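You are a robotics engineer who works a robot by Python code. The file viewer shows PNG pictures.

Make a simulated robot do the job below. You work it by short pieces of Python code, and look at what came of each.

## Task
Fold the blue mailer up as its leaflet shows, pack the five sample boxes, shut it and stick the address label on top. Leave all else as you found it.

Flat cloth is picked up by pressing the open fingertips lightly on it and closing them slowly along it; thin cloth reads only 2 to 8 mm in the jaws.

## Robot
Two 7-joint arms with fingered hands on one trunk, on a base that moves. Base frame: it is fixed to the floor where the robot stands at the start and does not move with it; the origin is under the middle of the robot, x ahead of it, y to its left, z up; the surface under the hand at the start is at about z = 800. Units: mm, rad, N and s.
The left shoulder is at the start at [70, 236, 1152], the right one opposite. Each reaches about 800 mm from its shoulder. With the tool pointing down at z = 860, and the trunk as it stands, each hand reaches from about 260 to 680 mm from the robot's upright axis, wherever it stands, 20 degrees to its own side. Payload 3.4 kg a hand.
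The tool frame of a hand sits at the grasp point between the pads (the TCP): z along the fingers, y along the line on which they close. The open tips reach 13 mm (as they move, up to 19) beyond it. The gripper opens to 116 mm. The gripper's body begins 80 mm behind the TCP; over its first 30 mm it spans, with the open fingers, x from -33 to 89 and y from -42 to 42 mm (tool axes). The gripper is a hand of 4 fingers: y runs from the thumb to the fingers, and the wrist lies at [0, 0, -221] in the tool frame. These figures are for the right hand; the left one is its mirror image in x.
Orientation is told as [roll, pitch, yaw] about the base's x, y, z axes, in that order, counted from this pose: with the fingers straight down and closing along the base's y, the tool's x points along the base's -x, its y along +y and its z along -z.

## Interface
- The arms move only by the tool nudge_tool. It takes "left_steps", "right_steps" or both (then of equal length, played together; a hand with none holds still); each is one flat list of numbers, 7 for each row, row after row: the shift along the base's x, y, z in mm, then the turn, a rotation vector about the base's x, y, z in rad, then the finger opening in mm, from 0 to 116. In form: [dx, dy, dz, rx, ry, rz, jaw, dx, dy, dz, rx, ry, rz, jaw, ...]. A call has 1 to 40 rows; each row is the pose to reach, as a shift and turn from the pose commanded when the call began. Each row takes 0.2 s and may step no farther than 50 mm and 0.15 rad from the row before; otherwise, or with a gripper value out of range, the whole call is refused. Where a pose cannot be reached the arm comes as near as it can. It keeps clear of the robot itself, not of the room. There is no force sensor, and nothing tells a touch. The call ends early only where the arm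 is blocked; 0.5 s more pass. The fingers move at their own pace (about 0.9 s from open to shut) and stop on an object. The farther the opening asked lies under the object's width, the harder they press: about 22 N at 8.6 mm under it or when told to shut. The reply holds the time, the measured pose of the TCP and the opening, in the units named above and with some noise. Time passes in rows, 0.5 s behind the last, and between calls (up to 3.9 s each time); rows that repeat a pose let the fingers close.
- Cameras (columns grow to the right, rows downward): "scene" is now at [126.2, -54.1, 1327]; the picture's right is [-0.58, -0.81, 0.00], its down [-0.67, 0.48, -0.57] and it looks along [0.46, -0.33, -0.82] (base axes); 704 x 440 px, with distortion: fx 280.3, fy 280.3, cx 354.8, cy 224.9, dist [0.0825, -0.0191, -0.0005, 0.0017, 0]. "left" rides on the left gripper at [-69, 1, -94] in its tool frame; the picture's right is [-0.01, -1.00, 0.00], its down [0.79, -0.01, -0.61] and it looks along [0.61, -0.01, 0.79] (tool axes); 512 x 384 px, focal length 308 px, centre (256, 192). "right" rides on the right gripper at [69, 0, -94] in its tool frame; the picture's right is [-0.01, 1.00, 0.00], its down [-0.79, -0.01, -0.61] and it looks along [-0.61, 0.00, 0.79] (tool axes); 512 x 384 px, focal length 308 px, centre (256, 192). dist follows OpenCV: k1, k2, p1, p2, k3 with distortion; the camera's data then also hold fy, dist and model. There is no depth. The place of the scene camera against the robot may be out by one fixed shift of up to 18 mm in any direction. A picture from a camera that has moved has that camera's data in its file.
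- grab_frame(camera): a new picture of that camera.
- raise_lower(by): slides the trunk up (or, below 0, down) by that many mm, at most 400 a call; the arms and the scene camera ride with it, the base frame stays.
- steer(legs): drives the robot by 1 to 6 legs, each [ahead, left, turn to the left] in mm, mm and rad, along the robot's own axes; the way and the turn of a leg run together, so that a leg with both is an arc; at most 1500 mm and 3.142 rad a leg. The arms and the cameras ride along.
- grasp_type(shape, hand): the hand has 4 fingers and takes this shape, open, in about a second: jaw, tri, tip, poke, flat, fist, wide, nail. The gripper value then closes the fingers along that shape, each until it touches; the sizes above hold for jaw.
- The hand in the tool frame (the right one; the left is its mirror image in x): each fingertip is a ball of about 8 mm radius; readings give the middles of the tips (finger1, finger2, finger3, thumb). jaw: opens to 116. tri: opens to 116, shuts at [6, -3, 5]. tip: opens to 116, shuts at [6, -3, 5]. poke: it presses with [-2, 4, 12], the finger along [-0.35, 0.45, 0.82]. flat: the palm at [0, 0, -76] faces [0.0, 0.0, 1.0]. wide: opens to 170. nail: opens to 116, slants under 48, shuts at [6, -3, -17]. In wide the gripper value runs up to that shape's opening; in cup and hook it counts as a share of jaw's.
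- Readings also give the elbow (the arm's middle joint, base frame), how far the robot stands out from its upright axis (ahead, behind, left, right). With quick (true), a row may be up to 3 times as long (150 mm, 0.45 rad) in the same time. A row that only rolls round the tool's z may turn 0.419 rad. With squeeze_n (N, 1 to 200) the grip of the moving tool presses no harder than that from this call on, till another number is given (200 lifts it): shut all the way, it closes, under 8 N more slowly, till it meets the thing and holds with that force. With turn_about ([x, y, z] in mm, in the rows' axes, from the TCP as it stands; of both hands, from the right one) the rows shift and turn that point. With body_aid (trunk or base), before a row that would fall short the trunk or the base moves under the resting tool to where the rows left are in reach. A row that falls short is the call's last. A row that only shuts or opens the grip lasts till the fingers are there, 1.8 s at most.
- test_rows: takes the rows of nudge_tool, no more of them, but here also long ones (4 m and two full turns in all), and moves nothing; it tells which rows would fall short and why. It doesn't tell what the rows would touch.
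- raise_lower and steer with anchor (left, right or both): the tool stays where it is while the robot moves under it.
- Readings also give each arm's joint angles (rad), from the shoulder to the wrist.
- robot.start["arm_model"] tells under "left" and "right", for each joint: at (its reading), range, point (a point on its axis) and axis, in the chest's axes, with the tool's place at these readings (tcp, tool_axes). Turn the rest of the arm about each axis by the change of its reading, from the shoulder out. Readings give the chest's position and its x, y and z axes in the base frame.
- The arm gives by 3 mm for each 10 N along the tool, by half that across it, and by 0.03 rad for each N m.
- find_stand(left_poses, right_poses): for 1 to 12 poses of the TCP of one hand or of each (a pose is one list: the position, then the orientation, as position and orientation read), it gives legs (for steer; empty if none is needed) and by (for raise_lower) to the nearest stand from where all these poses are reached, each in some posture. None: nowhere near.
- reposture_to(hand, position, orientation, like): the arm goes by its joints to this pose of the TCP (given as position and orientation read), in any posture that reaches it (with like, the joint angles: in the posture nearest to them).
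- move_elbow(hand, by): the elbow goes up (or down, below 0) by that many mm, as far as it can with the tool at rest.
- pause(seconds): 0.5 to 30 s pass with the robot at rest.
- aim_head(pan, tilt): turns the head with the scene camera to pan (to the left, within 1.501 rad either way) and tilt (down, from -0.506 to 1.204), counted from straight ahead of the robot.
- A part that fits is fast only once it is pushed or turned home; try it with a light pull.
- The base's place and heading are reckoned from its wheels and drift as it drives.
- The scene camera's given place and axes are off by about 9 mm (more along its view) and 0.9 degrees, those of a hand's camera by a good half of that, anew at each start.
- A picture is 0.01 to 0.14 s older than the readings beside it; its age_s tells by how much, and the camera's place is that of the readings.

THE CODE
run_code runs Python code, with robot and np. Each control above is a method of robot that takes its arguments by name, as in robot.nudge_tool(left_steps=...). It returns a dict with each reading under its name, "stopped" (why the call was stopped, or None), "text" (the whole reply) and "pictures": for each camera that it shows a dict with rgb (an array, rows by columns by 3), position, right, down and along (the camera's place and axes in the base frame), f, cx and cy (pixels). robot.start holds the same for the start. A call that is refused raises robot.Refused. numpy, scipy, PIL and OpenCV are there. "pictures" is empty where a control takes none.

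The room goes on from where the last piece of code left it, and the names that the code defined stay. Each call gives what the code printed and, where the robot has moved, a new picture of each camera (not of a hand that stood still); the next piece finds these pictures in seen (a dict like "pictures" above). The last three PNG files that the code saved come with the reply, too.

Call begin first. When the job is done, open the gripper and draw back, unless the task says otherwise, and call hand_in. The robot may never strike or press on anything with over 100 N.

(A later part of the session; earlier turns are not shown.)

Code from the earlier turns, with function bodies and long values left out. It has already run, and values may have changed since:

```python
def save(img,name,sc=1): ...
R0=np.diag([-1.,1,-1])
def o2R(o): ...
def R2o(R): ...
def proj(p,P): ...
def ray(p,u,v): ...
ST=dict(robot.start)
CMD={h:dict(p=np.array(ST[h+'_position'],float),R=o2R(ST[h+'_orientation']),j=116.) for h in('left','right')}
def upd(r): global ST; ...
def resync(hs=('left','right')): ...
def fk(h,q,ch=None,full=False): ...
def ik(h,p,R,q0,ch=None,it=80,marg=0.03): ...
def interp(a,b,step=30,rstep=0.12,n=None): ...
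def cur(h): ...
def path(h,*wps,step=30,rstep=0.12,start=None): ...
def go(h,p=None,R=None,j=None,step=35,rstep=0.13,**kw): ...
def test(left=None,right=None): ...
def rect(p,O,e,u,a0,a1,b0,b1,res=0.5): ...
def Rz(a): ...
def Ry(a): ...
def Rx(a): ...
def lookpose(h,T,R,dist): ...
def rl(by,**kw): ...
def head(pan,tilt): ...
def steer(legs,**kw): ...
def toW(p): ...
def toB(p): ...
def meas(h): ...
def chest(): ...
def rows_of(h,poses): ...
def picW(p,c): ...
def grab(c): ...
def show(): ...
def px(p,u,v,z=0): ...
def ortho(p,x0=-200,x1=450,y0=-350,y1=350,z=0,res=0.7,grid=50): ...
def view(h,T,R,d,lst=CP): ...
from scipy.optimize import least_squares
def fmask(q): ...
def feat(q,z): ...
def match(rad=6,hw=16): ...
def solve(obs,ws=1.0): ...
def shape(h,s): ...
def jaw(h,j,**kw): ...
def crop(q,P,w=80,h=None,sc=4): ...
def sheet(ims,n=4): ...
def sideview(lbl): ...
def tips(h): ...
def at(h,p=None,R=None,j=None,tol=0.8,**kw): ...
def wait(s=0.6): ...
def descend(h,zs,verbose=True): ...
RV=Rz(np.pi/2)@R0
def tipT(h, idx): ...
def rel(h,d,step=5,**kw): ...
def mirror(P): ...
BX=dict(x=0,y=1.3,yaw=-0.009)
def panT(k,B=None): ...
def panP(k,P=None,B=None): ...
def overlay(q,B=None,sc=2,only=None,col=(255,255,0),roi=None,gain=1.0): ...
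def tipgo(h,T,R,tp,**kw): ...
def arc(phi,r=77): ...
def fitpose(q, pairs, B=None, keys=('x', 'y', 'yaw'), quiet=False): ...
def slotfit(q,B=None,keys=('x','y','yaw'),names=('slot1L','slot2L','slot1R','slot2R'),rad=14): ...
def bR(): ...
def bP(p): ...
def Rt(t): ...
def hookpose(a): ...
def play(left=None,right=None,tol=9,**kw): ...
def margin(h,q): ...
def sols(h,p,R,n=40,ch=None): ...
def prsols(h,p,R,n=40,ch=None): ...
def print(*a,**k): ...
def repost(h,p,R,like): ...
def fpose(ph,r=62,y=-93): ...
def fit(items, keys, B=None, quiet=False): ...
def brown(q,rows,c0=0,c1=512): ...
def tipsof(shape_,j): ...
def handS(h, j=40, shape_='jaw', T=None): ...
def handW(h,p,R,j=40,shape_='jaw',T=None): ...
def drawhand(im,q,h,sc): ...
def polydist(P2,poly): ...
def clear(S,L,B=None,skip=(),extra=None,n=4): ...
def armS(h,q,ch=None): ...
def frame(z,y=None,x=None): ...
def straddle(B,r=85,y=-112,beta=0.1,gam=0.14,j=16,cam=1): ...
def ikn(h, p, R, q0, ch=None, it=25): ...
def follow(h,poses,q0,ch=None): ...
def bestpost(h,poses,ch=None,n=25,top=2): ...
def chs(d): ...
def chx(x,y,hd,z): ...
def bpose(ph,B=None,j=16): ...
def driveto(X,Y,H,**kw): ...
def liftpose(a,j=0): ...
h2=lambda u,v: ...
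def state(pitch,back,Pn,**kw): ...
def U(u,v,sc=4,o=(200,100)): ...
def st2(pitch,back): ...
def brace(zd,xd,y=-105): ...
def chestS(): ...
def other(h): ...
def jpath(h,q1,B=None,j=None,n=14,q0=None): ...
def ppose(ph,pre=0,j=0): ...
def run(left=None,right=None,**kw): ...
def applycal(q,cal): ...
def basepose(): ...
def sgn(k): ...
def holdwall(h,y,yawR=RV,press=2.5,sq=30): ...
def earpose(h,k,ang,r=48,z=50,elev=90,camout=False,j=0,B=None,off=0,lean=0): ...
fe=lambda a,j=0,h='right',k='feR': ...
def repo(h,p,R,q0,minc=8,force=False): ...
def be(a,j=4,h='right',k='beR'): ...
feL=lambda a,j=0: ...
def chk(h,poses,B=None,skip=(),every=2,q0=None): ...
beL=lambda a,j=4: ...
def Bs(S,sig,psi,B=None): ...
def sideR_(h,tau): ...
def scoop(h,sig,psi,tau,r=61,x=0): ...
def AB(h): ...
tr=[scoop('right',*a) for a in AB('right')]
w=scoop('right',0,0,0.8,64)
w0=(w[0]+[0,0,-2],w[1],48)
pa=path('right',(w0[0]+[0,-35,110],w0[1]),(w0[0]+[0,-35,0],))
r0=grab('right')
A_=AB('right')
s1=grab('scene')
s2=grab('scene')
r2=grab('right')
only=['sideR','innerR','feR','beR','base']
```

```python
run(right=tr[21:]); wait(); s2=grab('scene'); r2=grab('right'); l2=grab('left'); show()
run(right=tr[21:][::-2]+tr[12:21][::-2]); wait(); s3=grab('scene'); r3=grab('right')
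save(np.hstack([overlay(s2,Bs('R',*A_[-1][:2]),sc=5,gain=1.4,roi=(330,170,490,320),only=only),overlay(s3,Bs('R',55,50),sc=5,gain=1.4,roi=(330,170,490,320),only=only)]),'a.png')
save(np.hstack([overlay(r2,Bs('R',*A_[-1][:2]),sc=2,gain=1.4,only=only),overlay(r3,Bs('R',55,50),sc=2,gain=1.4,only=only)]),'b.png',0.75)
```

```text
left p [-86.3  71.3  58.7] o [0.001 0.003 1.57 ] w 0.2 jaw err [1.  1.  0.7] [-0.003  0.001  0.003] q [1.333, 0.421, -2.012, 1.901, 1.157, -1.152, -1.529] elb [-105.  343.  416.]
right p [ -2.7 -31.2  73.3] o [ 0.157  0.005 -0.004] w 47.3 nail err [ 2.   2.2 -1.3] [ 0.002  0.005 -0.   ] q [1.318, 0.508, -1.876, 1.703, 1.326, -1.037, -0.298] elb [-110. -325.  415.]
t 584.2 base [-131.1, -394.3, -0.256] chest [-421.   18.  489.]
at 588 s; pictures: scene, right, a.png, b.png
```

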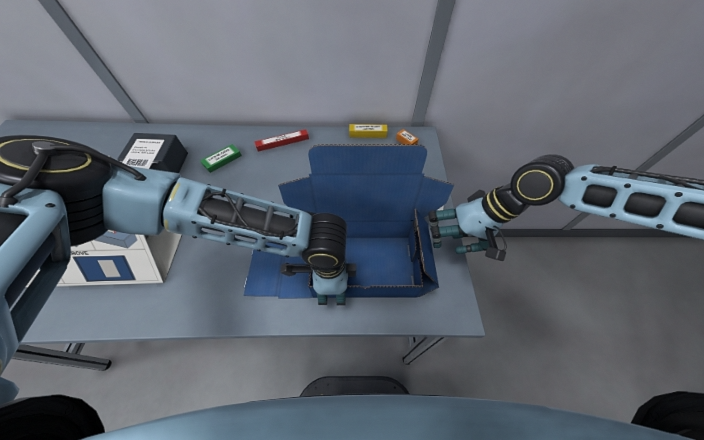

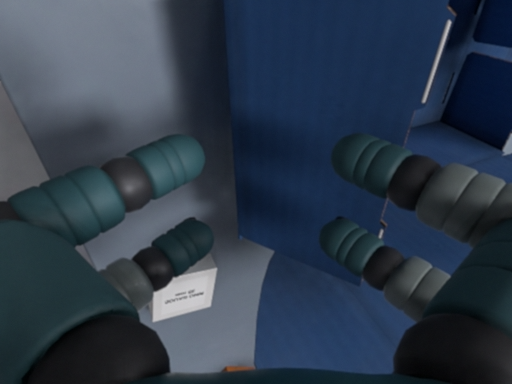

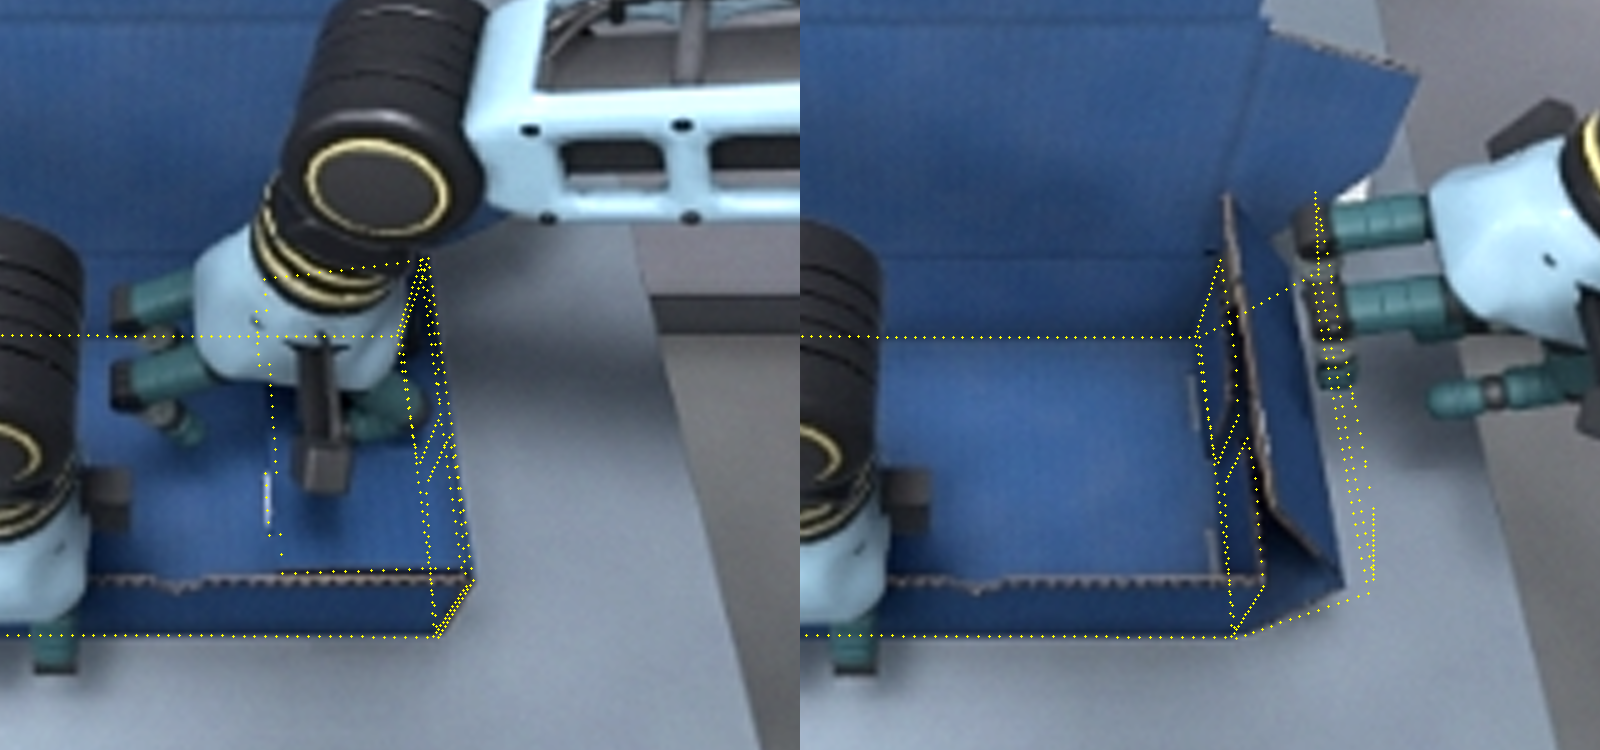

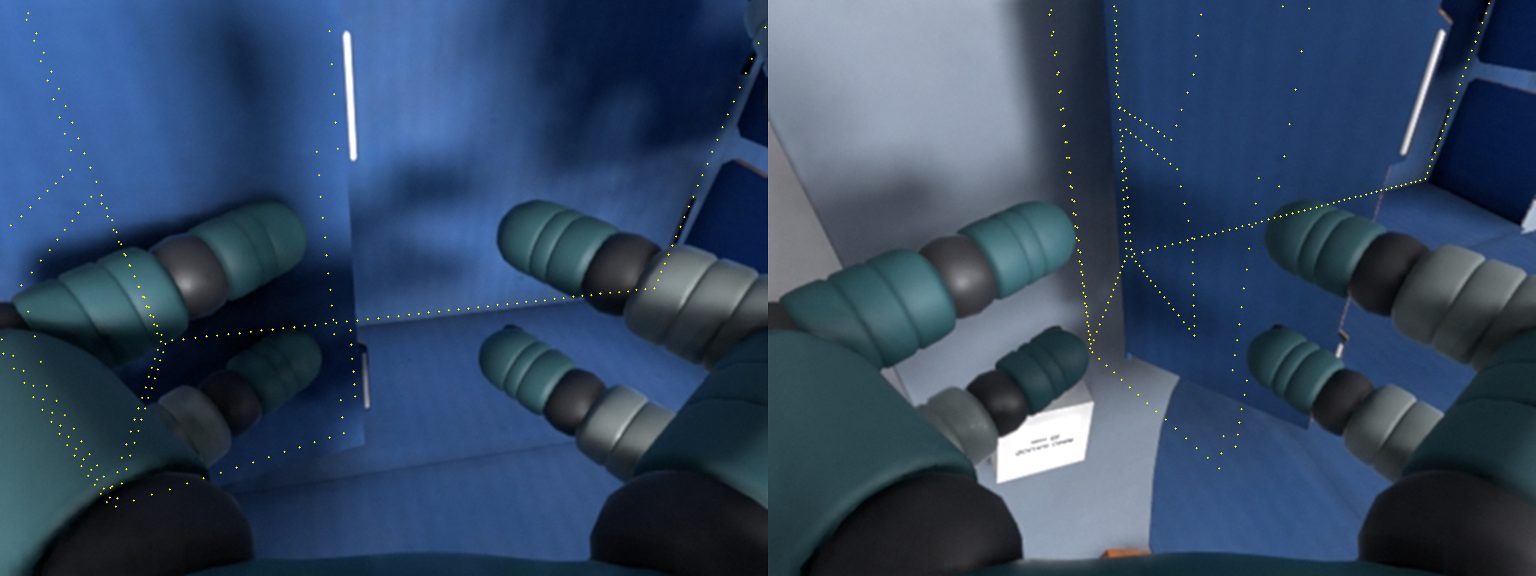

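```python
V=lambda u,v:U(u-800,v,5,(330,170))
def fitside(items,S,keys,B=None):
    B=dict(B or BX); ks=keys+['side'+S,'inner'+S]
    def res(v):
        b=dict(B,**dict(zip(ks,v))); b['strip'+S]=b['inner'+S]
        return np.concatenate([proj(q,panP(k,[a],b))[0]-np.array(uv) for q,k,a,_,uv in items])
    s=least_squares(res,[B.get(k,0) for k in ks],x_scale='jac'); B.update(dict(zip(ks,map(float,s.x)))); B['strip'+S]=B['inner'+S]
    print({k:round(B[k],2) for k in ks},s.fun.round(1)); return B
it=[(s3,'innerR',(-76,-287),None,V(1272,510)),(s3,'sideR',(-82,-204),None,V(1344,587)),(s3,'innerR',(76,-287),None,V(1226,193)),(s3,'base',(-82,-125.5),None,V(1234,638)),(s3,'base',(42.5,-120),None,V(1193,402)),
    (r3,'innerR',(76,-287),None,((1310-768)/1.5,428/1.5)),(r3,'stripR',(78,-207),None,((1127-768)/1.5,355/1.5))]
B4=fitside(it,'R',['x','y'],Bs('R',66,62))
def roll(h,sig,psi,zo,r,B=None,x=0,gap_o=0,gap_i=0):
    S='L' if h=='left' else 'R'; s=sgn(S); b=Bs(S,sig,psi,B)
    To=panP('side'+S,[(x,s*(125.5+zo),-9.6-gap_o)],b)[0]; Ti=panP('inner'+S,[(x,s*(211+r),-9.6-gap_i)],b)[0]
    d=bR().T@(Ti-To); tau=np.arctan2(d[2],-s*d[1]); R=sideR_(h,tau)
    return ((To+Ti)/2-5*R[:,2],R,max(0,min(116,np.linalg.norm(d)-16))),tau
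PS=[62,75,90,105,120,135,150,165,175,180]
ZO=[60,60,60,56,50,42,33,25,22,21]; RI=[52,52,53,54,55,56,57,58,58,58]
cp=lambda h,psi,sig=90,**k:roll(h,sig,psi,np.interp(psi,PS,ZO),np.interp(psi,PS,RI),**k)
BX.update(x=B4['x'],y=B4['y'])
for sig,psi in[(66,62),(78,66)]+[(90,p) for p in PS[1:]]:
    w,tau=cp('right',psi,sig); print(sig,psi,w[0].round(),round(w[2]),round(np.degrees(tau)),clear(*handW('right',*w),Bs('R',sig,psi),extra=other('right'),n=4))
```

```text
{'x': -2.37, 'y': -5.54, 'sideR': 69.71, 'innerR': 27.3} [-0.5 -1.4 -0.9 -1.4 -0.2 -0.8  1.8 -1.   1.9 -0.6 -2.1 -0.7  1.6 -2. ]
66 62 [  -3. -156.   91.] 63 70 [(0.2, 'innerR', 'tip1'), (0.2, 'sideR', 'tip3'), (11.4, 'stripR', 'tip2'), (21.7, 'feR', 'tip3')]
78 66 [  -3. -135.   93.] 63 56 [(0.2, 'innerR', 'tip0'), (0.2, 'sideR', 'tip3'), (10.4, 'feR', 'tip3'), (11.4, 'stripR', 'tip2')]
90 75 [  -3. -113.   89.] 61 37 [(-1.8, 'feR', 'tip3'), (0.2, 'innerR', 'tip0'), (0.2, 'sideR', 'tip2'), (0.5, 'beR', 'tip2')]
90 90 [  -3. -109.   83.] 59 26 [(-1.8, 'feR', 'tip3'), (0.2, 'innerR', 'tip0'), (0.2, 'sideR', 'tip2'), (0.5, 'beR', 'tip2')]
90 105 [  -3. -107.   73.] 57 18 [(-1.8, 'feR', 'tip3'), (0.2, 'innerR', 'tip0'), (0.2, 'sideR', 'tip2'), (0.5, 'beR', 'tip2')]
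90 120 [  -3. -108.   63.] 53 11 [(-1.8, 'feR', 'tip3'), (0.2, 'innerR', 'tip0'), (0.2, 'sideR', 'tip3'), (0.5, 'beR', 'tip2')]
90 135 [  -3. -110.   52.] 47 6 [(-1.8, 'feR', 'tip3'), (0.2, 'innerR', 'tip1'), (0.2, 'sideR', 'tip3'), (0.5, 'beR', 'tip2')]
90 150 [  -3. -114.   41.] 37 3 [(-1.8, 'feR', 'tip3'), (0.2, 'innerR', 'tip1'), (0.2, 'sideR', 'tip3'), (0.5, 'beR', 'tip2')]
90 165 [  -3. -120.   32.] 25 1 [(-1.8, 'feR', 'tip3'), (0.2, 'innerR', 'tip1'), (0.2, 'sideR', 'tip2'), (0.5, 'beR', 'tip2')]
90 175 [  -3. -125.   28.] 15 0 [(-1.8, 'feR', 'tip3'), (0.2, 'innerR', 'tip1'), (0.2, 'sideR', 'tip2'), (0.5, 'beR', 'tip2')]
90 180 [  -3. -127.   27.] 10 -1 [(-1.7, 'feR', 'tip3'), (0.2, 'innerR', 'tip1'), (0.2, 'sideR', 'tip2'), (0.5, 'beR', 'tip2')]
at 588 s; pictures: none, as the robot has not moved
```

```python
BX.update(x=-5,y=-2.5)
def cpq(h,psi,sig=90,tight=0,**k):
    # jaw in steps of 4 mm; the outer fingers keep their place on the side wall
    (p,R,j),tau=cp(h,psi,sig,**k); jq=max(0,4*round((j-tight)/4))
    s=1 if h=='left' else -1; o=R[:,1]*np.sign(R[:,1]@(bR()@np.array([0,s*np.cos(tau),-np.sin(tau)])))
    return (p+o*(j-tight-jq)/2,R,jq)
rel('right',[0,-35,10],step=15); shape('right','jaw'); jaw('right',84)
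w,_=cp('right',60,66,gap_o=10,gap_i=10); print(w[0],w[2])
run(right=path('right',(w[0]-w[1][:,2]*35,w[1],84),(w[0],w[1],84),step=15))
seq=[(60,66),(62,72),(65,78),(68,83),(72,87),(76,90)]+[(p,90) for p in np.arange(81,136,4.5)]
rows=[cpq('right',p,sg,tight=2) for p,sg in seq]
run(right=path('right',rows[0],step=5)+sum([interp(a,b,step=6,rstep=0.08)[:-1]+[b] for a,b in zip(rows,rows[1:])],[]) if False else [ (w_[0],w_[1],b[2]) for a,b in zip([cur('right')]+rows,rows) for w_ in interp(a,b,step=7,rstep=0.08)])
wait(); show(); s2=grab('scene'); r2=grab('right'); l2=grab('left')
save(overlay(s2,Bs('R',90,135),sc=5,gain=1.4,roi=(330,170,490,320),only=only),'a.png')
save(np.hstack([overlay(r2,Bs('R',90,135),sc=2,gain=1.4,only=only),overlay(l2,Bs('R',90,135),sc=2,gain=1.6,only=only)]),'b.png',0.75)
```

```text
[  -5.575 -162.184   92.499] 73.24082518351072
left p [-86.4  71.4  58.7] o [0.001 0.003 1.572] w 0.2 jaw err [1.  1.1 0.7] [-0.003  0.001  0.005] q [1.326, 0.419, -2.016, 1.892, 1.154, -1.147, -1.531] elb [-104.  346.  416.]
right p [  -6.2 -103.9   52.2] o [ 0.106 -0.002 -0.005] w 44.7 jaw err [-0.9  3.4  0.6] [ 0.004 -0.002 -0.001] q [1.096, 0.709, -1.679, 1.742, 1.168, -1.14, -0.447] elb [-149. -372.  384.]
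t 600.4 base [-131.1, -394.3, -0.256] chest [-420.   18.  489.]
at 600 s; pictures: scene, right, a.png, b.png
```

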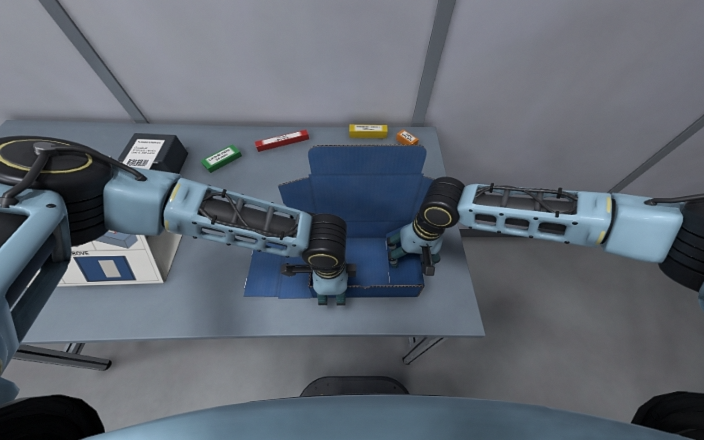

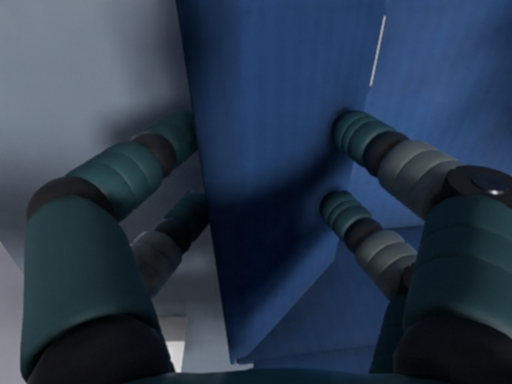

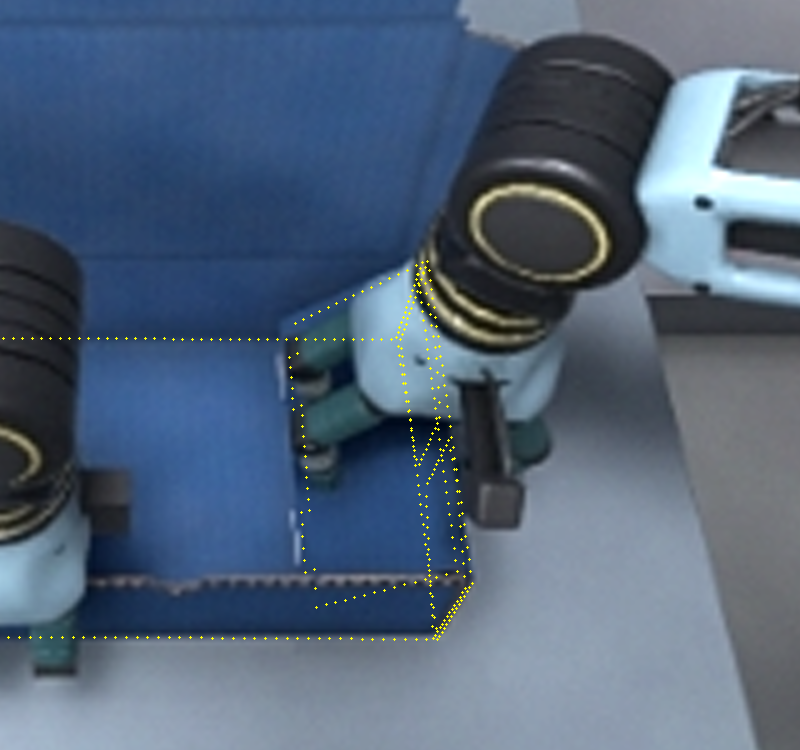

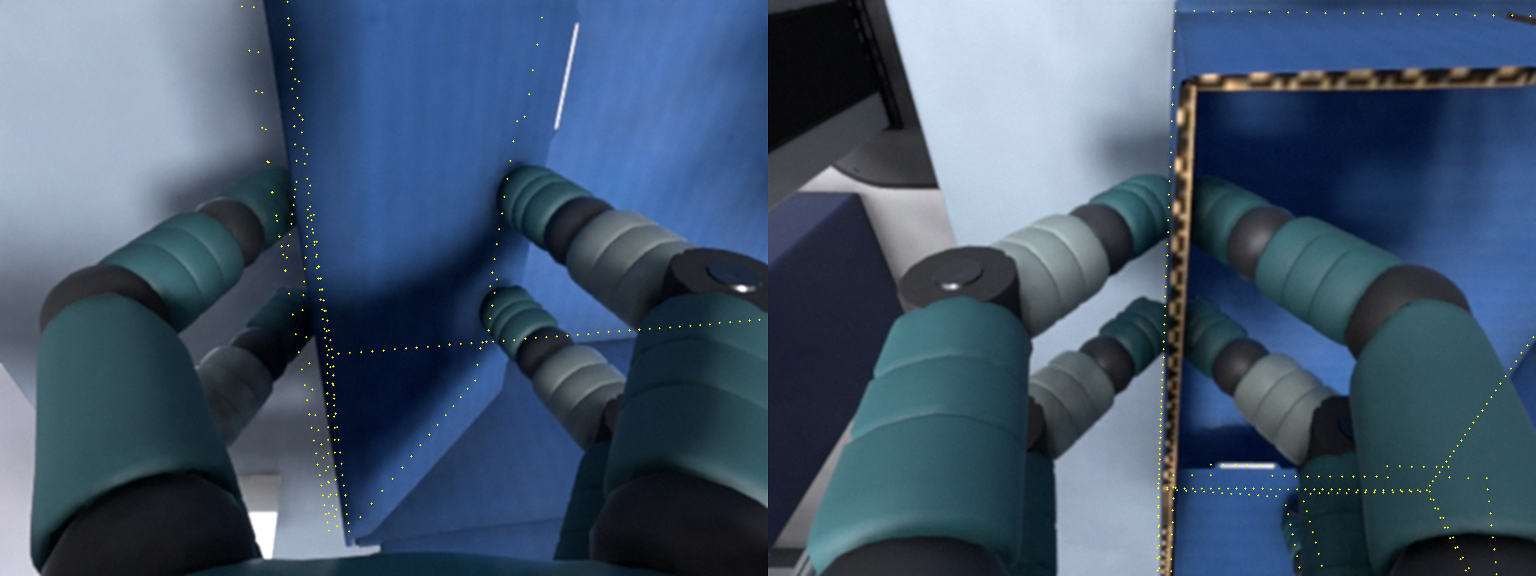

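```python
def steps(h,rows,step=7,rstep=0.08): return [(w_[0],w_[1],b[2]) for a,b in zip([cur(h)]+rows,rows) for w_ in interp(a,b,step=step,rstep=rstep)]
ims=[]
for ps in([140,145,150,155,160],[164,168,172]):
    run(right=steps('right',[cpq('right',p,tight=2) for p in ps])); wait(); show(); print(CMD['right']['j'])
    ims.append(overlay(grab('right'),Bs('R',90,ps[-1]),sc=2,gain=1.6,only=only))
save(np.hstack(ims),'b.png',0.75)
```

```text
left p [-86.3  71.6  59. ] o [0.002 0.    1.574] w 0.2 jaw err [1.  1.3 1. ] [0.    0.002 0.007] q [1.328, 0.421, -2.016, 1.892, 1.155, -1.147, -1.531] elb [-104.  346.  416.]
right p [  -4.7 -112.6   35.1] o [ 0.028  0.    -0.004] w 28.5 jaw err [0.7 2.1 0.4] [ 0.003 -0.    -0.   ] q [1.086, 0.661, -1.707, 1.686, 1.126, -1.175, -0.428] elb [-146. -365.  380.]
t 602.7 base [-131.1, -394.2, -0.256] chest [-421.   18.  489.]
28
left p [-86.3  71.9  59. ] o [ 0.002 -0.002  1.574] w 0.2 jaw err [1.  1.6 1. ] [0.002 0.002 0.007] q [1.326, 0.421, -2.016, 1.892, 1.154, -1.147, -1.531] elb [-104.  346.  416.]
right p [  -5.1 -118.8   30.9] o [ 0.002  0.001 -0.005] w 17.6 jaw err [0.3 1.8 1.5] [ 0.002  0.001 -0.001] q [1.084, 0.658, -1.716, 1.672, 1.115, -1.187, -0.428] elb [-145. -360.  380.]
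t 605.0 base [-131.1, -394.3, -0.256] chest [-421.   18.  489.]
16
at 605 s; pictures: scene, right, b.png
```

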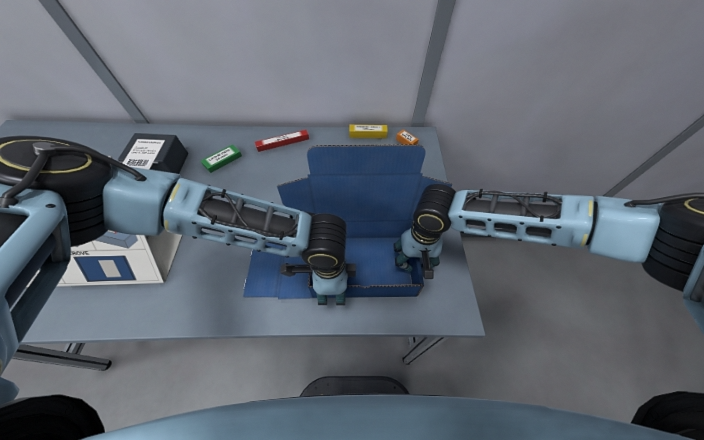

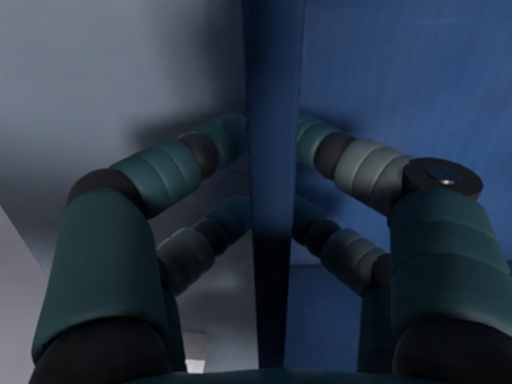

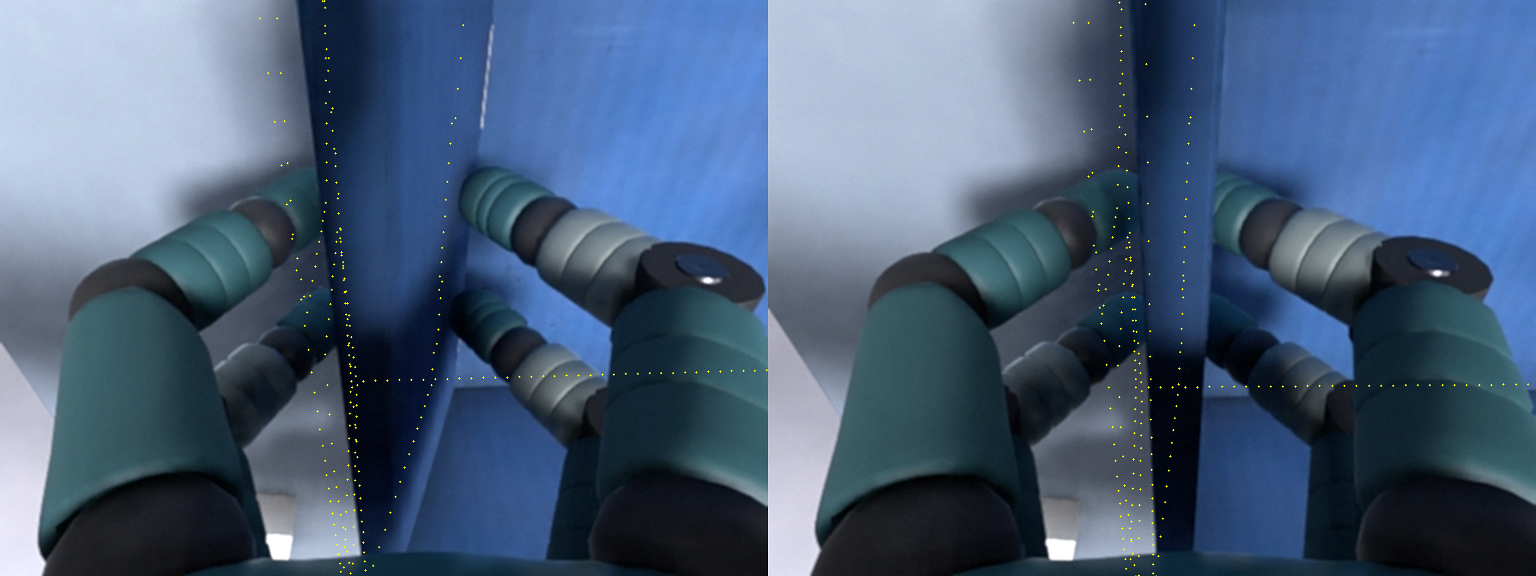

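```python
for j,y in[(12,-122.5),(8,-124),(4,-124.5),(0,-124.5)]:
    go('right',[-5,y,28],sideR_('right',0),None); jaw('right',j,squeeze_n=30); wait(0.5)
    print(j,ST['right_width'],np.round(meas('right')[0]-CMD['right']['p'],1),tips('right')[:,1].round(1))
l2=grab('left'); r2=grab('right')
for j in(8,14,22): jaw('right',j); print(j,ST['right_width'])
r3=grab('right'); l3=grab('left')
save(sheet([r2['rgb'],r3['rgb'],(l2['rgb']*1.8).clip(0,255).astype(np.uint8),(l3['rgb']*1.8).clip(0,255).astype(np.uint8)],2),'a.png',1.3)
```

```text
12 15.0 [0.7 1.3 0.4] [-110.3 -110.5 -130.6 -132. ]
8 15.0 [0.6 2.1 0. ] [-111.4 -111.9 -130.7 -131.8]
4 15.0 [ 0.5  2.2 -0.1] [-111.7 -112.3 -131.1 -132.1]
0 15.0 [ 0.5  2.2 -0.1] [-111.7 -112.3 -131.1 -132.1]
8 15.1
14 14.3
22 22.2
at 614 s; pictures: scene, right, a.png
```

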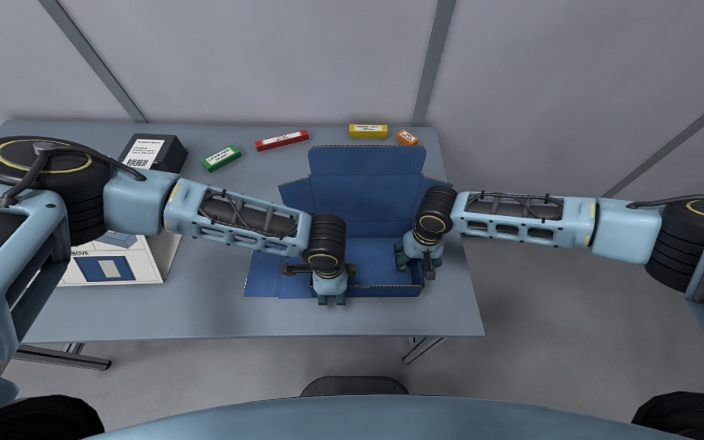

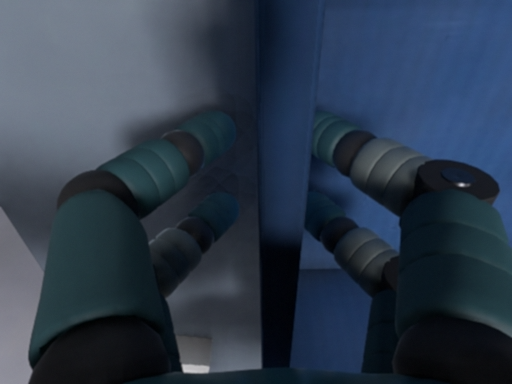

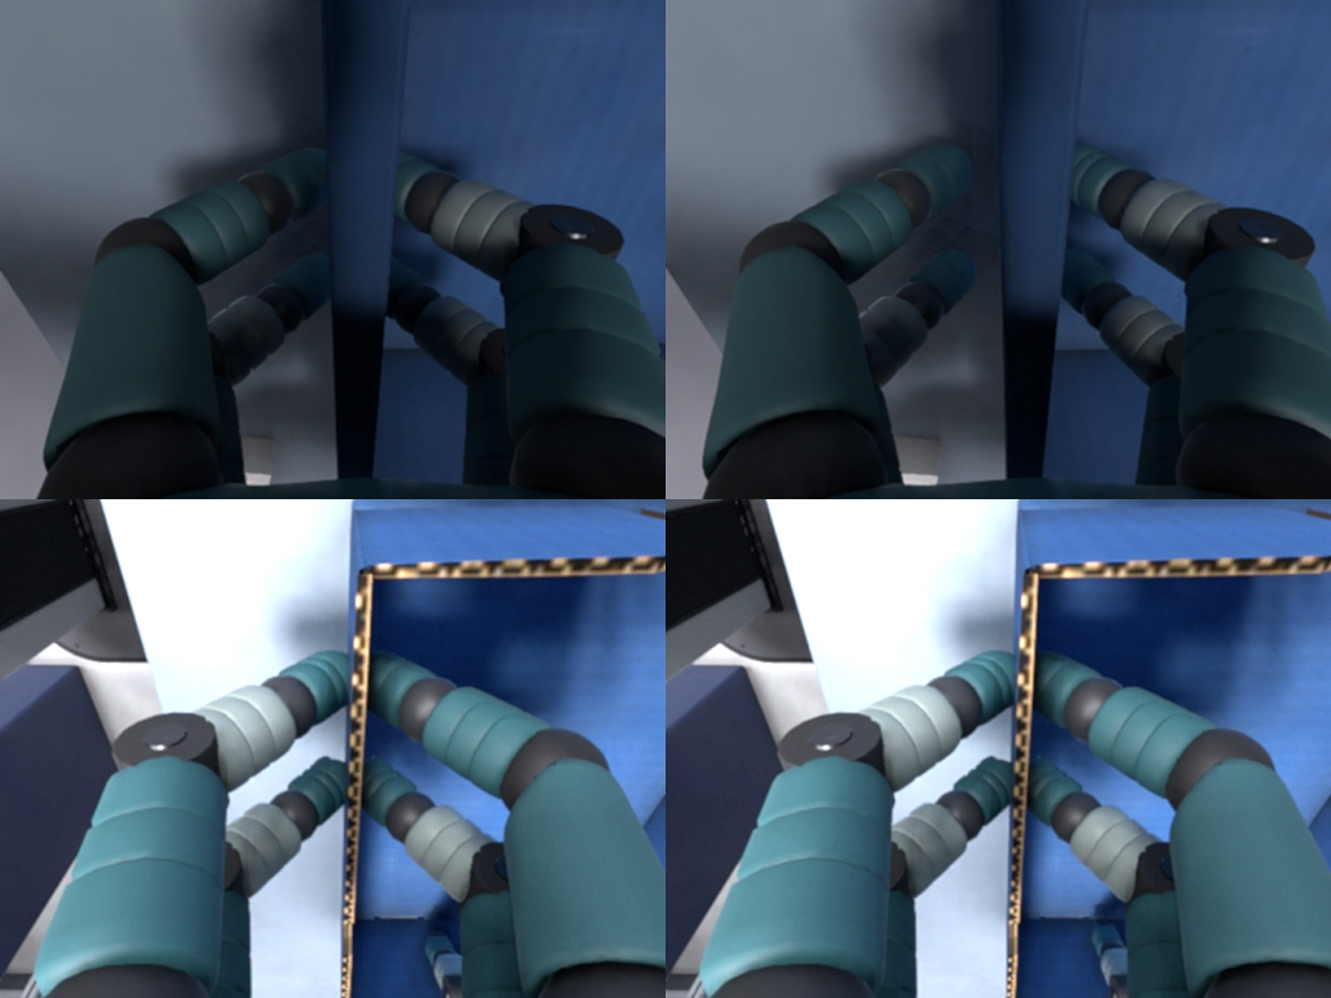

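```python
jaw('right',50,squeeze_n=200); wait(1); r3=grab('right')
rel('right',[0,0,80],step=20)
jaw('right',116)
Rv=frame([0,-0.25,-0.97],x=[0,1,0.25])
run(right=path('right',([-20,-90,130],Rz(-0.8)@R0),([-20,-70,110],Rz(-np.pi/2)@R0)) ); wait()
r4=grab('right'); s4=grab('scene'); show()
save((r4['rgb'][::-1,::-1]*1.6).clip(0,255).astype(np.uint8),'a.png',2)
save(overlay(s4,Bs('R',90,180),sc=5,gain=1.4,roi=(300,190,460,320),only=only),'b.png')
```

```text
left p [-86.7  69.7  58.1] o [ 0.001 -0.     1.571] w 0.2 jaw err [ 0.6 -0.7  0.1] [0.    0.001 0.004] q [1.328, 0.421, -2.016, 1.894, 1.154, -1.147, -1.531] elb [-106.  342.  416.]
right p [-20.  -68.4 110.2] o [-0.001  0.001 -1.573] w 115.6 jaw err [-0.   1.6  0.2] [ 0.001  0.001 -0.002] q [1.079, 0.606, -1.517, 1.852, 1.117, -1.464, 1.267] elb [-137. -348.  378.]
t 622.2 base [-131.1, -394.3, -0.256] chest [-420.   17.  490.]
at 622 s; pictures: scene, right, a.png, b.png
```

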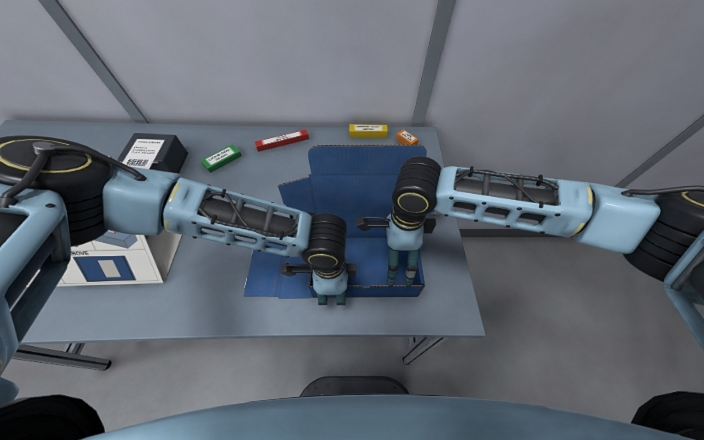

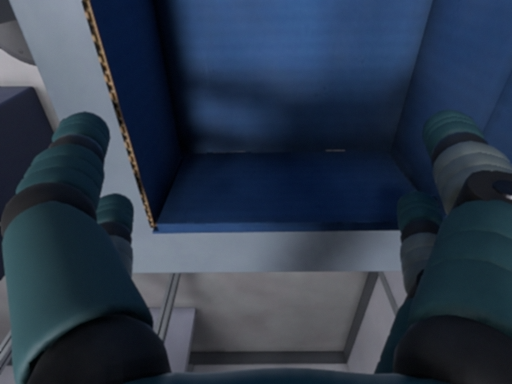

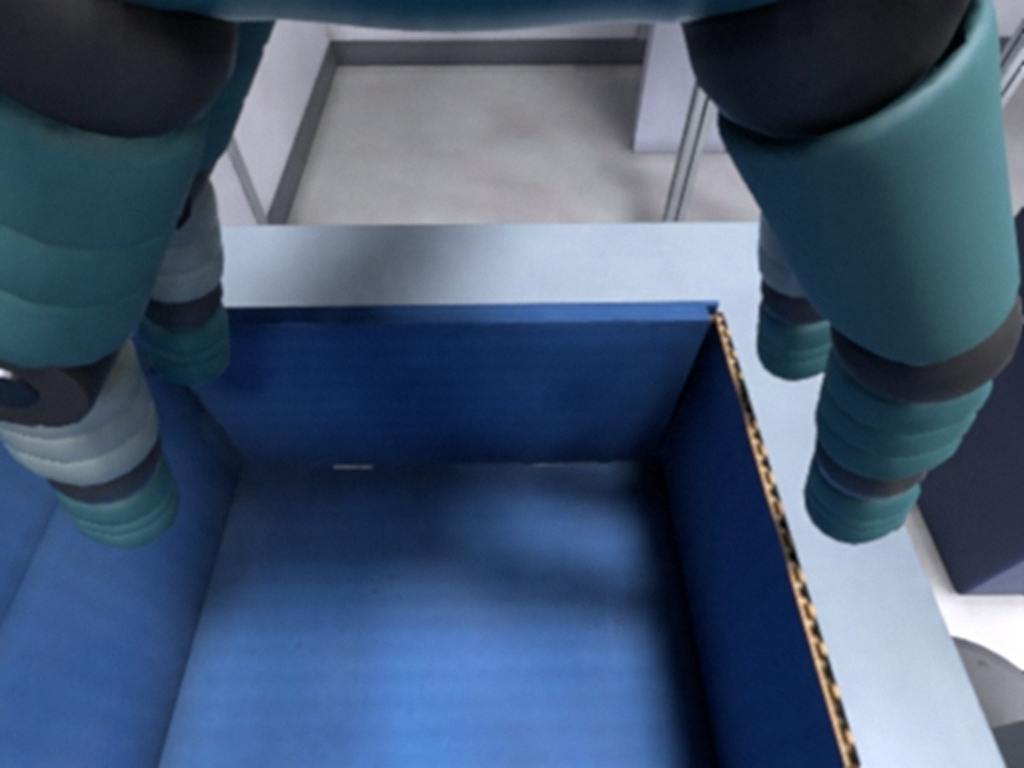

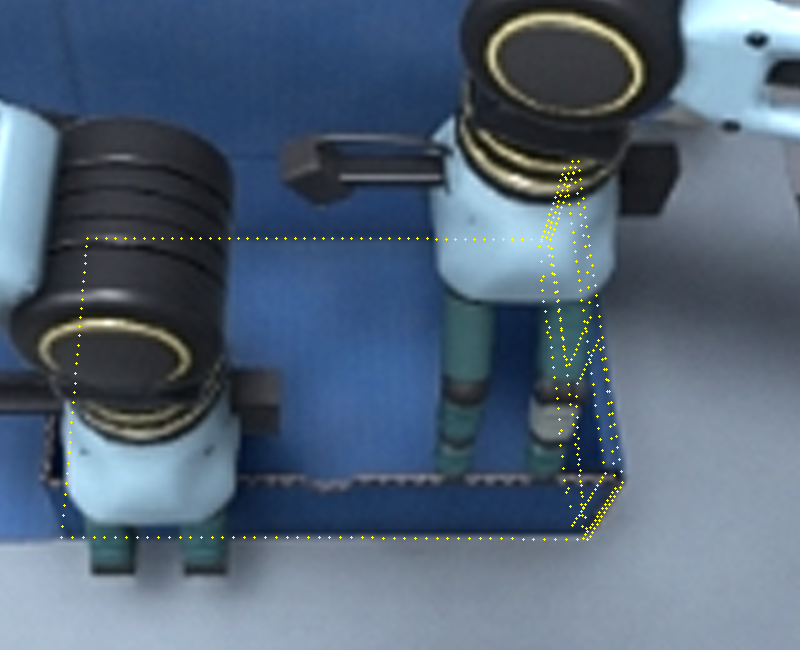

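```python
BX=Bs('R',90,180); BX.update(feR=90,beR=90,x=-5,y=-2)
jaw('left',30,squeeze_n=200); rel('left',[0,0,60],step=20)
run(left=path('left',([-60,200,170],),([-30,250,150],sideR_('left',0.3))),right=path('right',([-60,-90,150],Rz(0)@R0,30),([-85,-64,140],RV)))
wait(); qs=grab('scene'); B2=slotfit(qs,names=('slot1L','slot2L')); save(overlay(qs,sc=4,gain=1.3,roi=(220,120,520,320)),'a.png')
holdwall('right',-60,press=0)
G0=CMD['right']['p'].copy(); Rr0=CMD['right']['R'].copy()
BX['y']-=90; G1=G0+[0,-90,0]
run(right=path('right',(G0+[0,0,3],),(G1+[0,0,3],),(G1,),step=12))
shape('left','nail'); jaw('left',48)
qs=grab('scene'); save(overlay(qs,sc=4,gain=1.3,roi=(240,120,540,320)),'b.png')
```

```text
slot1L 0.76; slot2L 0.64; {'x': -3.7935, 'y': -1.7523, 'yaw': 0.0023} res [ 0.  0. -0. -0.]
at 643 s; pictures: scene, right, left, a.png, b.png
```

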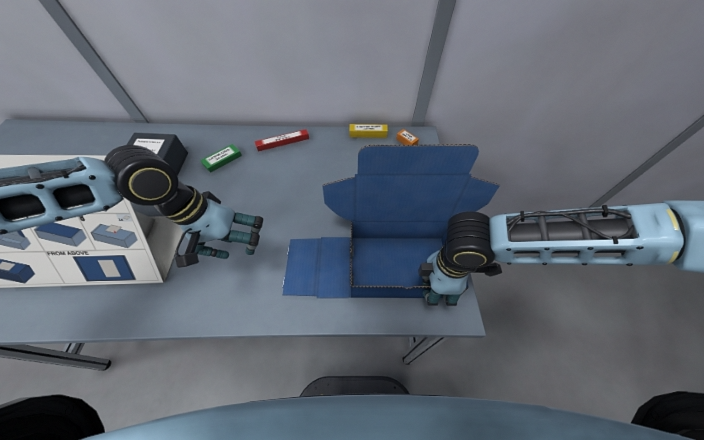

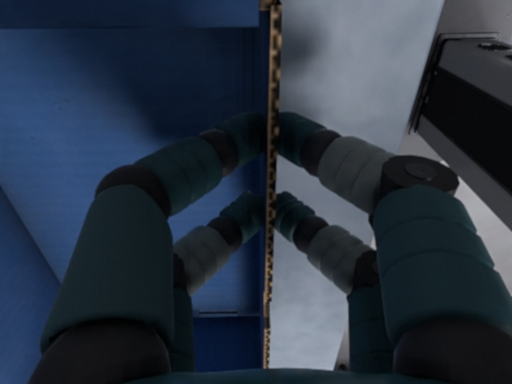

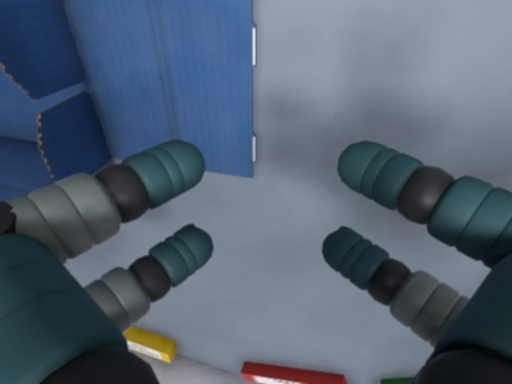

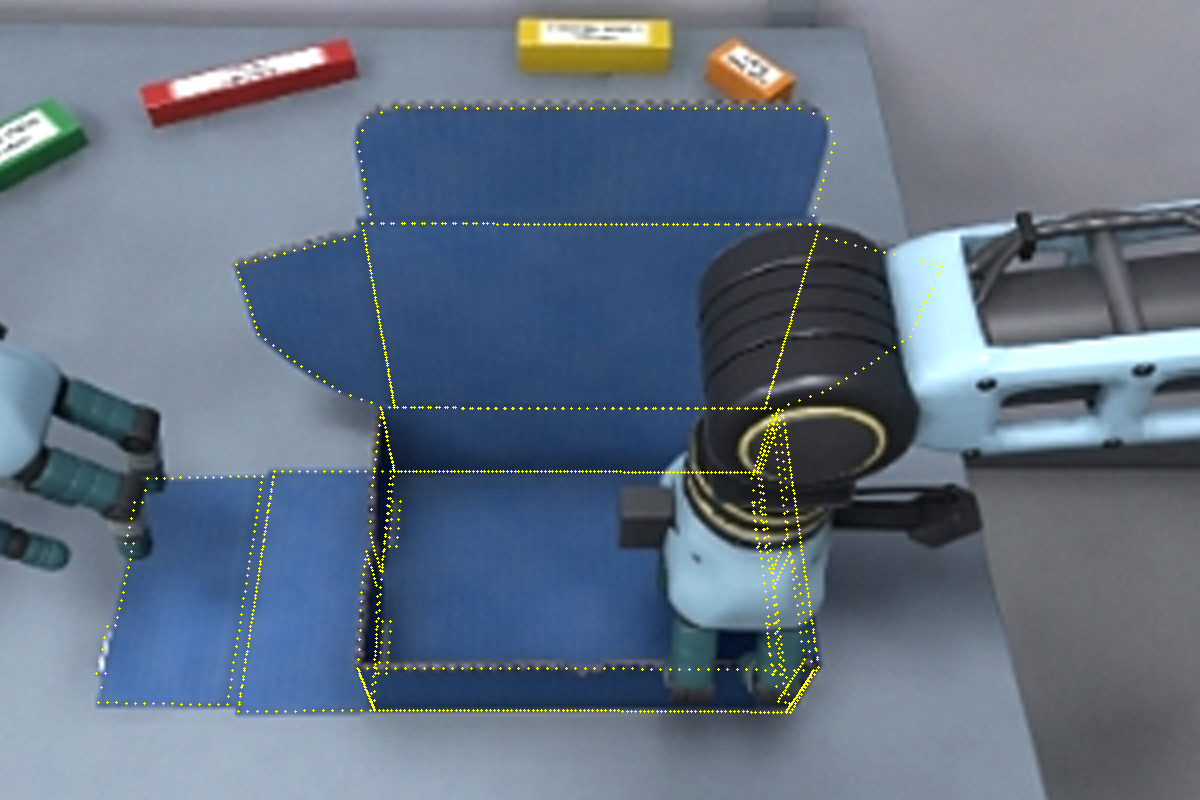

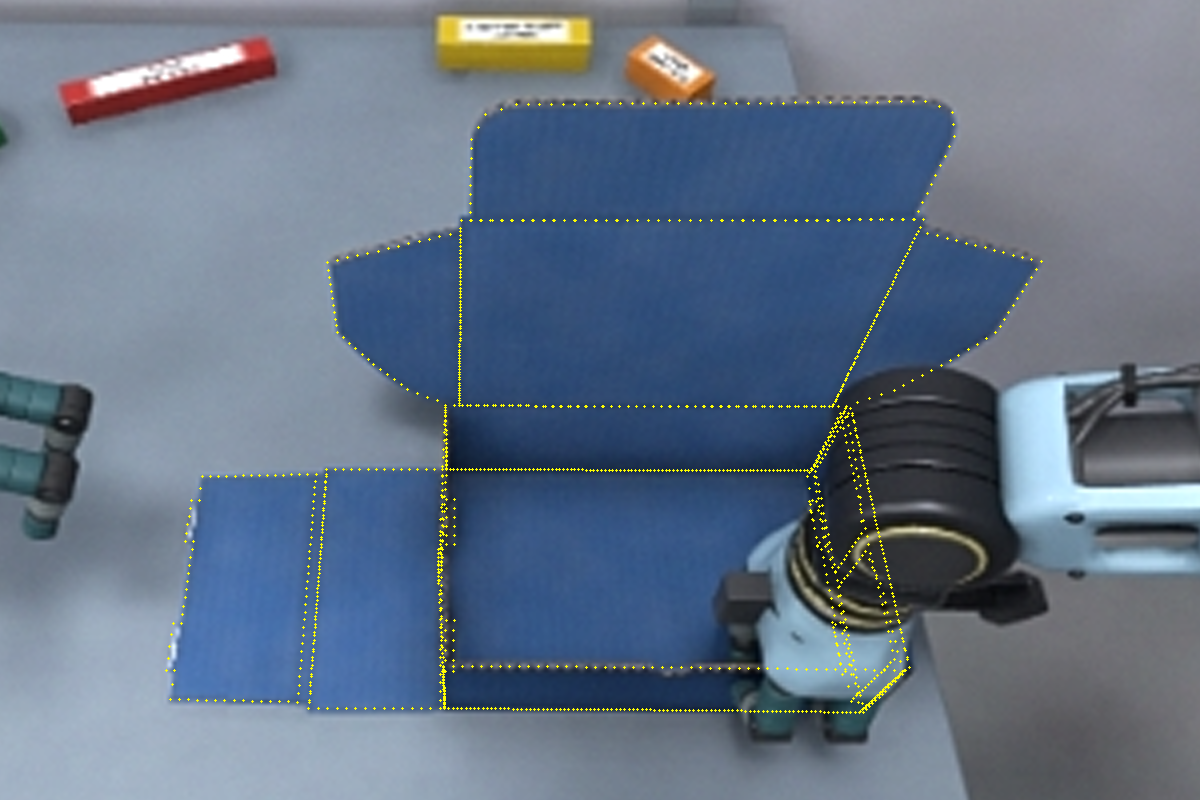

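```python
piv=bP([0,-127,0])
def tilt(a): return (piv+Rx(a)@(G1-piv),Rx(a)@Rr0,0)
w=scoop('left',8,7,0.77,60)
pa=path('left',(w[0]+[0,45,60],w[1]),(w[0]+[0,45,0],)); print(chk('left',pa))
run(left=pa)
run(right=[tilt(a) for a in np.linspace(0,0.105,7)]); wait()
l0=grab('left'); Bt=dict(BX,roll=np.degrees(0.105),z=1.5+127*0.105)
save(overlay(l0,Bt,sc=2,gain=1.4,only=['innerL','sideL']),'a.png'); show(); print(tips('left'))
```

```text
(np.float64(0.52), [((-3.4, 'table', 'tip2'), 5), ((26.6, 'table', 'tip2'), 4)])
left p [ -3.6 195.2  31.1] o [ 0.77  -0.001  3.14 ] w 47.9 nail err [0.5 0.8 0.6] [0.    0.001 0.002] q [0.99, 0.962, -1.754, 1.459, 2.325, -0.688, -1.735] elb [-206.  464.  387.]
right p [ -86.2 -158.1   67.7] o [ 0.004 -0.101  1.567] w 0.1 jaw err [2.  0.3 0.5] [-0.004  0.004  0.   ] q [1.267, 0.997, -1.958, 2.119, 1.091, -1.04, -1.88] elb [-188. -433.  429.]
t 647.1 base [-131.1, -394.3, -0.256] chest [-420.   18.  490.]
[[-22.484 184.722  60.235]
 [ 16.014 183.029  60.525]
 [ 14.842 225.355  21.575]
 [-22.059 225.002  20.757]]
at 647 s; pictures: scene, right, left, a.png
```

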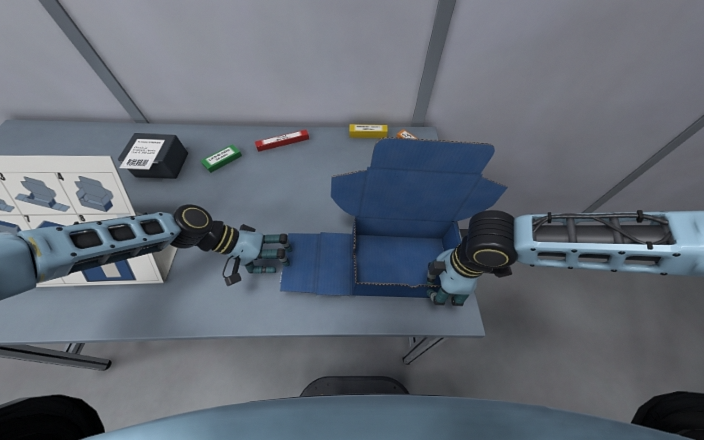

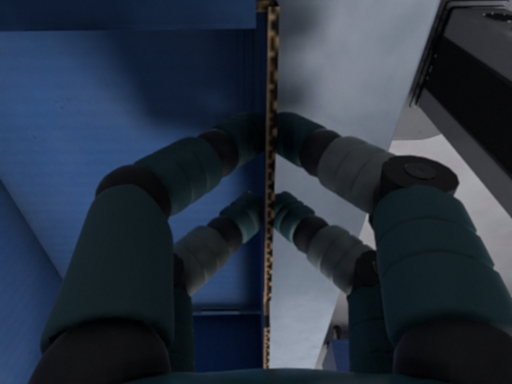

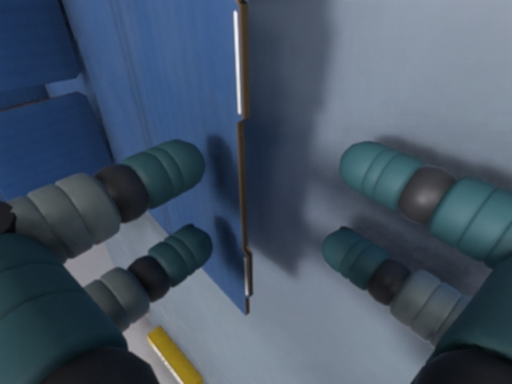

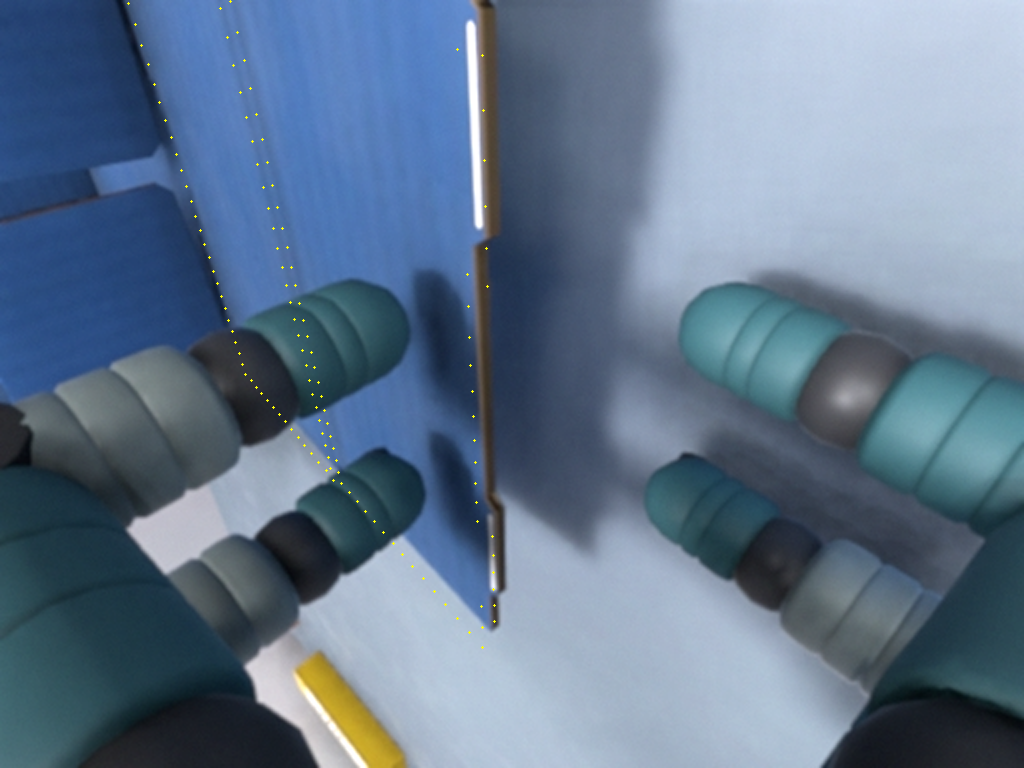

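```python
go('left',w[0],step=10)
run(right=[tilt(a) for a in np.linspace(0.105,0,7)]); rel('right',[0,0,-2.5]); wait()
s0=grab('scene'); B2=slotfit(s0,names=('slot1L','slot2L'))
onlyL=['sideL','innerL','feL','beL','base']
trL=[scoop('left',*a) for a in AB('left')][2:]
print(test(left=trL)[:200])
run(left=trL[:19]); wait(); s1=grab('scene'); l1=grab('left'); show()
save(np.hstack([overlay(s0,Bs('L',8,7),sc=5,gain=1.4,roi=(270,180,430,320),only=onlyL),overlay(s1,Bs('L',90,31),sc=5,gain=1.4,roi=(270,180,430,320),only=onlyL)]),'a.png')
save(overlay(l1,Bs('L',90,31),sc=2,gain=1.4,only=onlyL),'b.png',0.75)
```

```text
slot1L 0.87; slot2L 0.82; {'x': 1.404, 'y': -88.5201, 'yaw': 0.0072} res [ 0.   1.1 -0.  -1. ]
every row is in reach
left fingertips at the last pose, as now bent (base frame): [[228.0, -598.0, 892.0], [265.0, -609.0, 891.0], [280.0, -554.0, 883.0], [243.0, -544.0, 882.0]]
left p [ -4.7 -21.4 134.4] o [ 0.253 -0.003  3.139] w 47.8 nail err [ 0.  -1.3 -1.8] [-0.004  0.003  0.001] q [1.63, 0.218, -2.089, 1.641, 1.66, -0.815, -0.215] elb [-80. 291. 498.]
right p [ -87.3 -152.9   58.3] o [0.004 0.005 1.566] w 0.1 jaw err [ 0.9 -1.2  0.3] [-0.005  0.004 -0.001] q [1.248, 0.876, -1.969, 2.07, 1.038, -1.138, -1.773] elb [-171. -408.  426.]
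t 656.6 base [-131.1, -394.3, -0.256] chest [-419.   18.  495.]
at 657 s; pictures: scene, right, left, a.png, b.png
```

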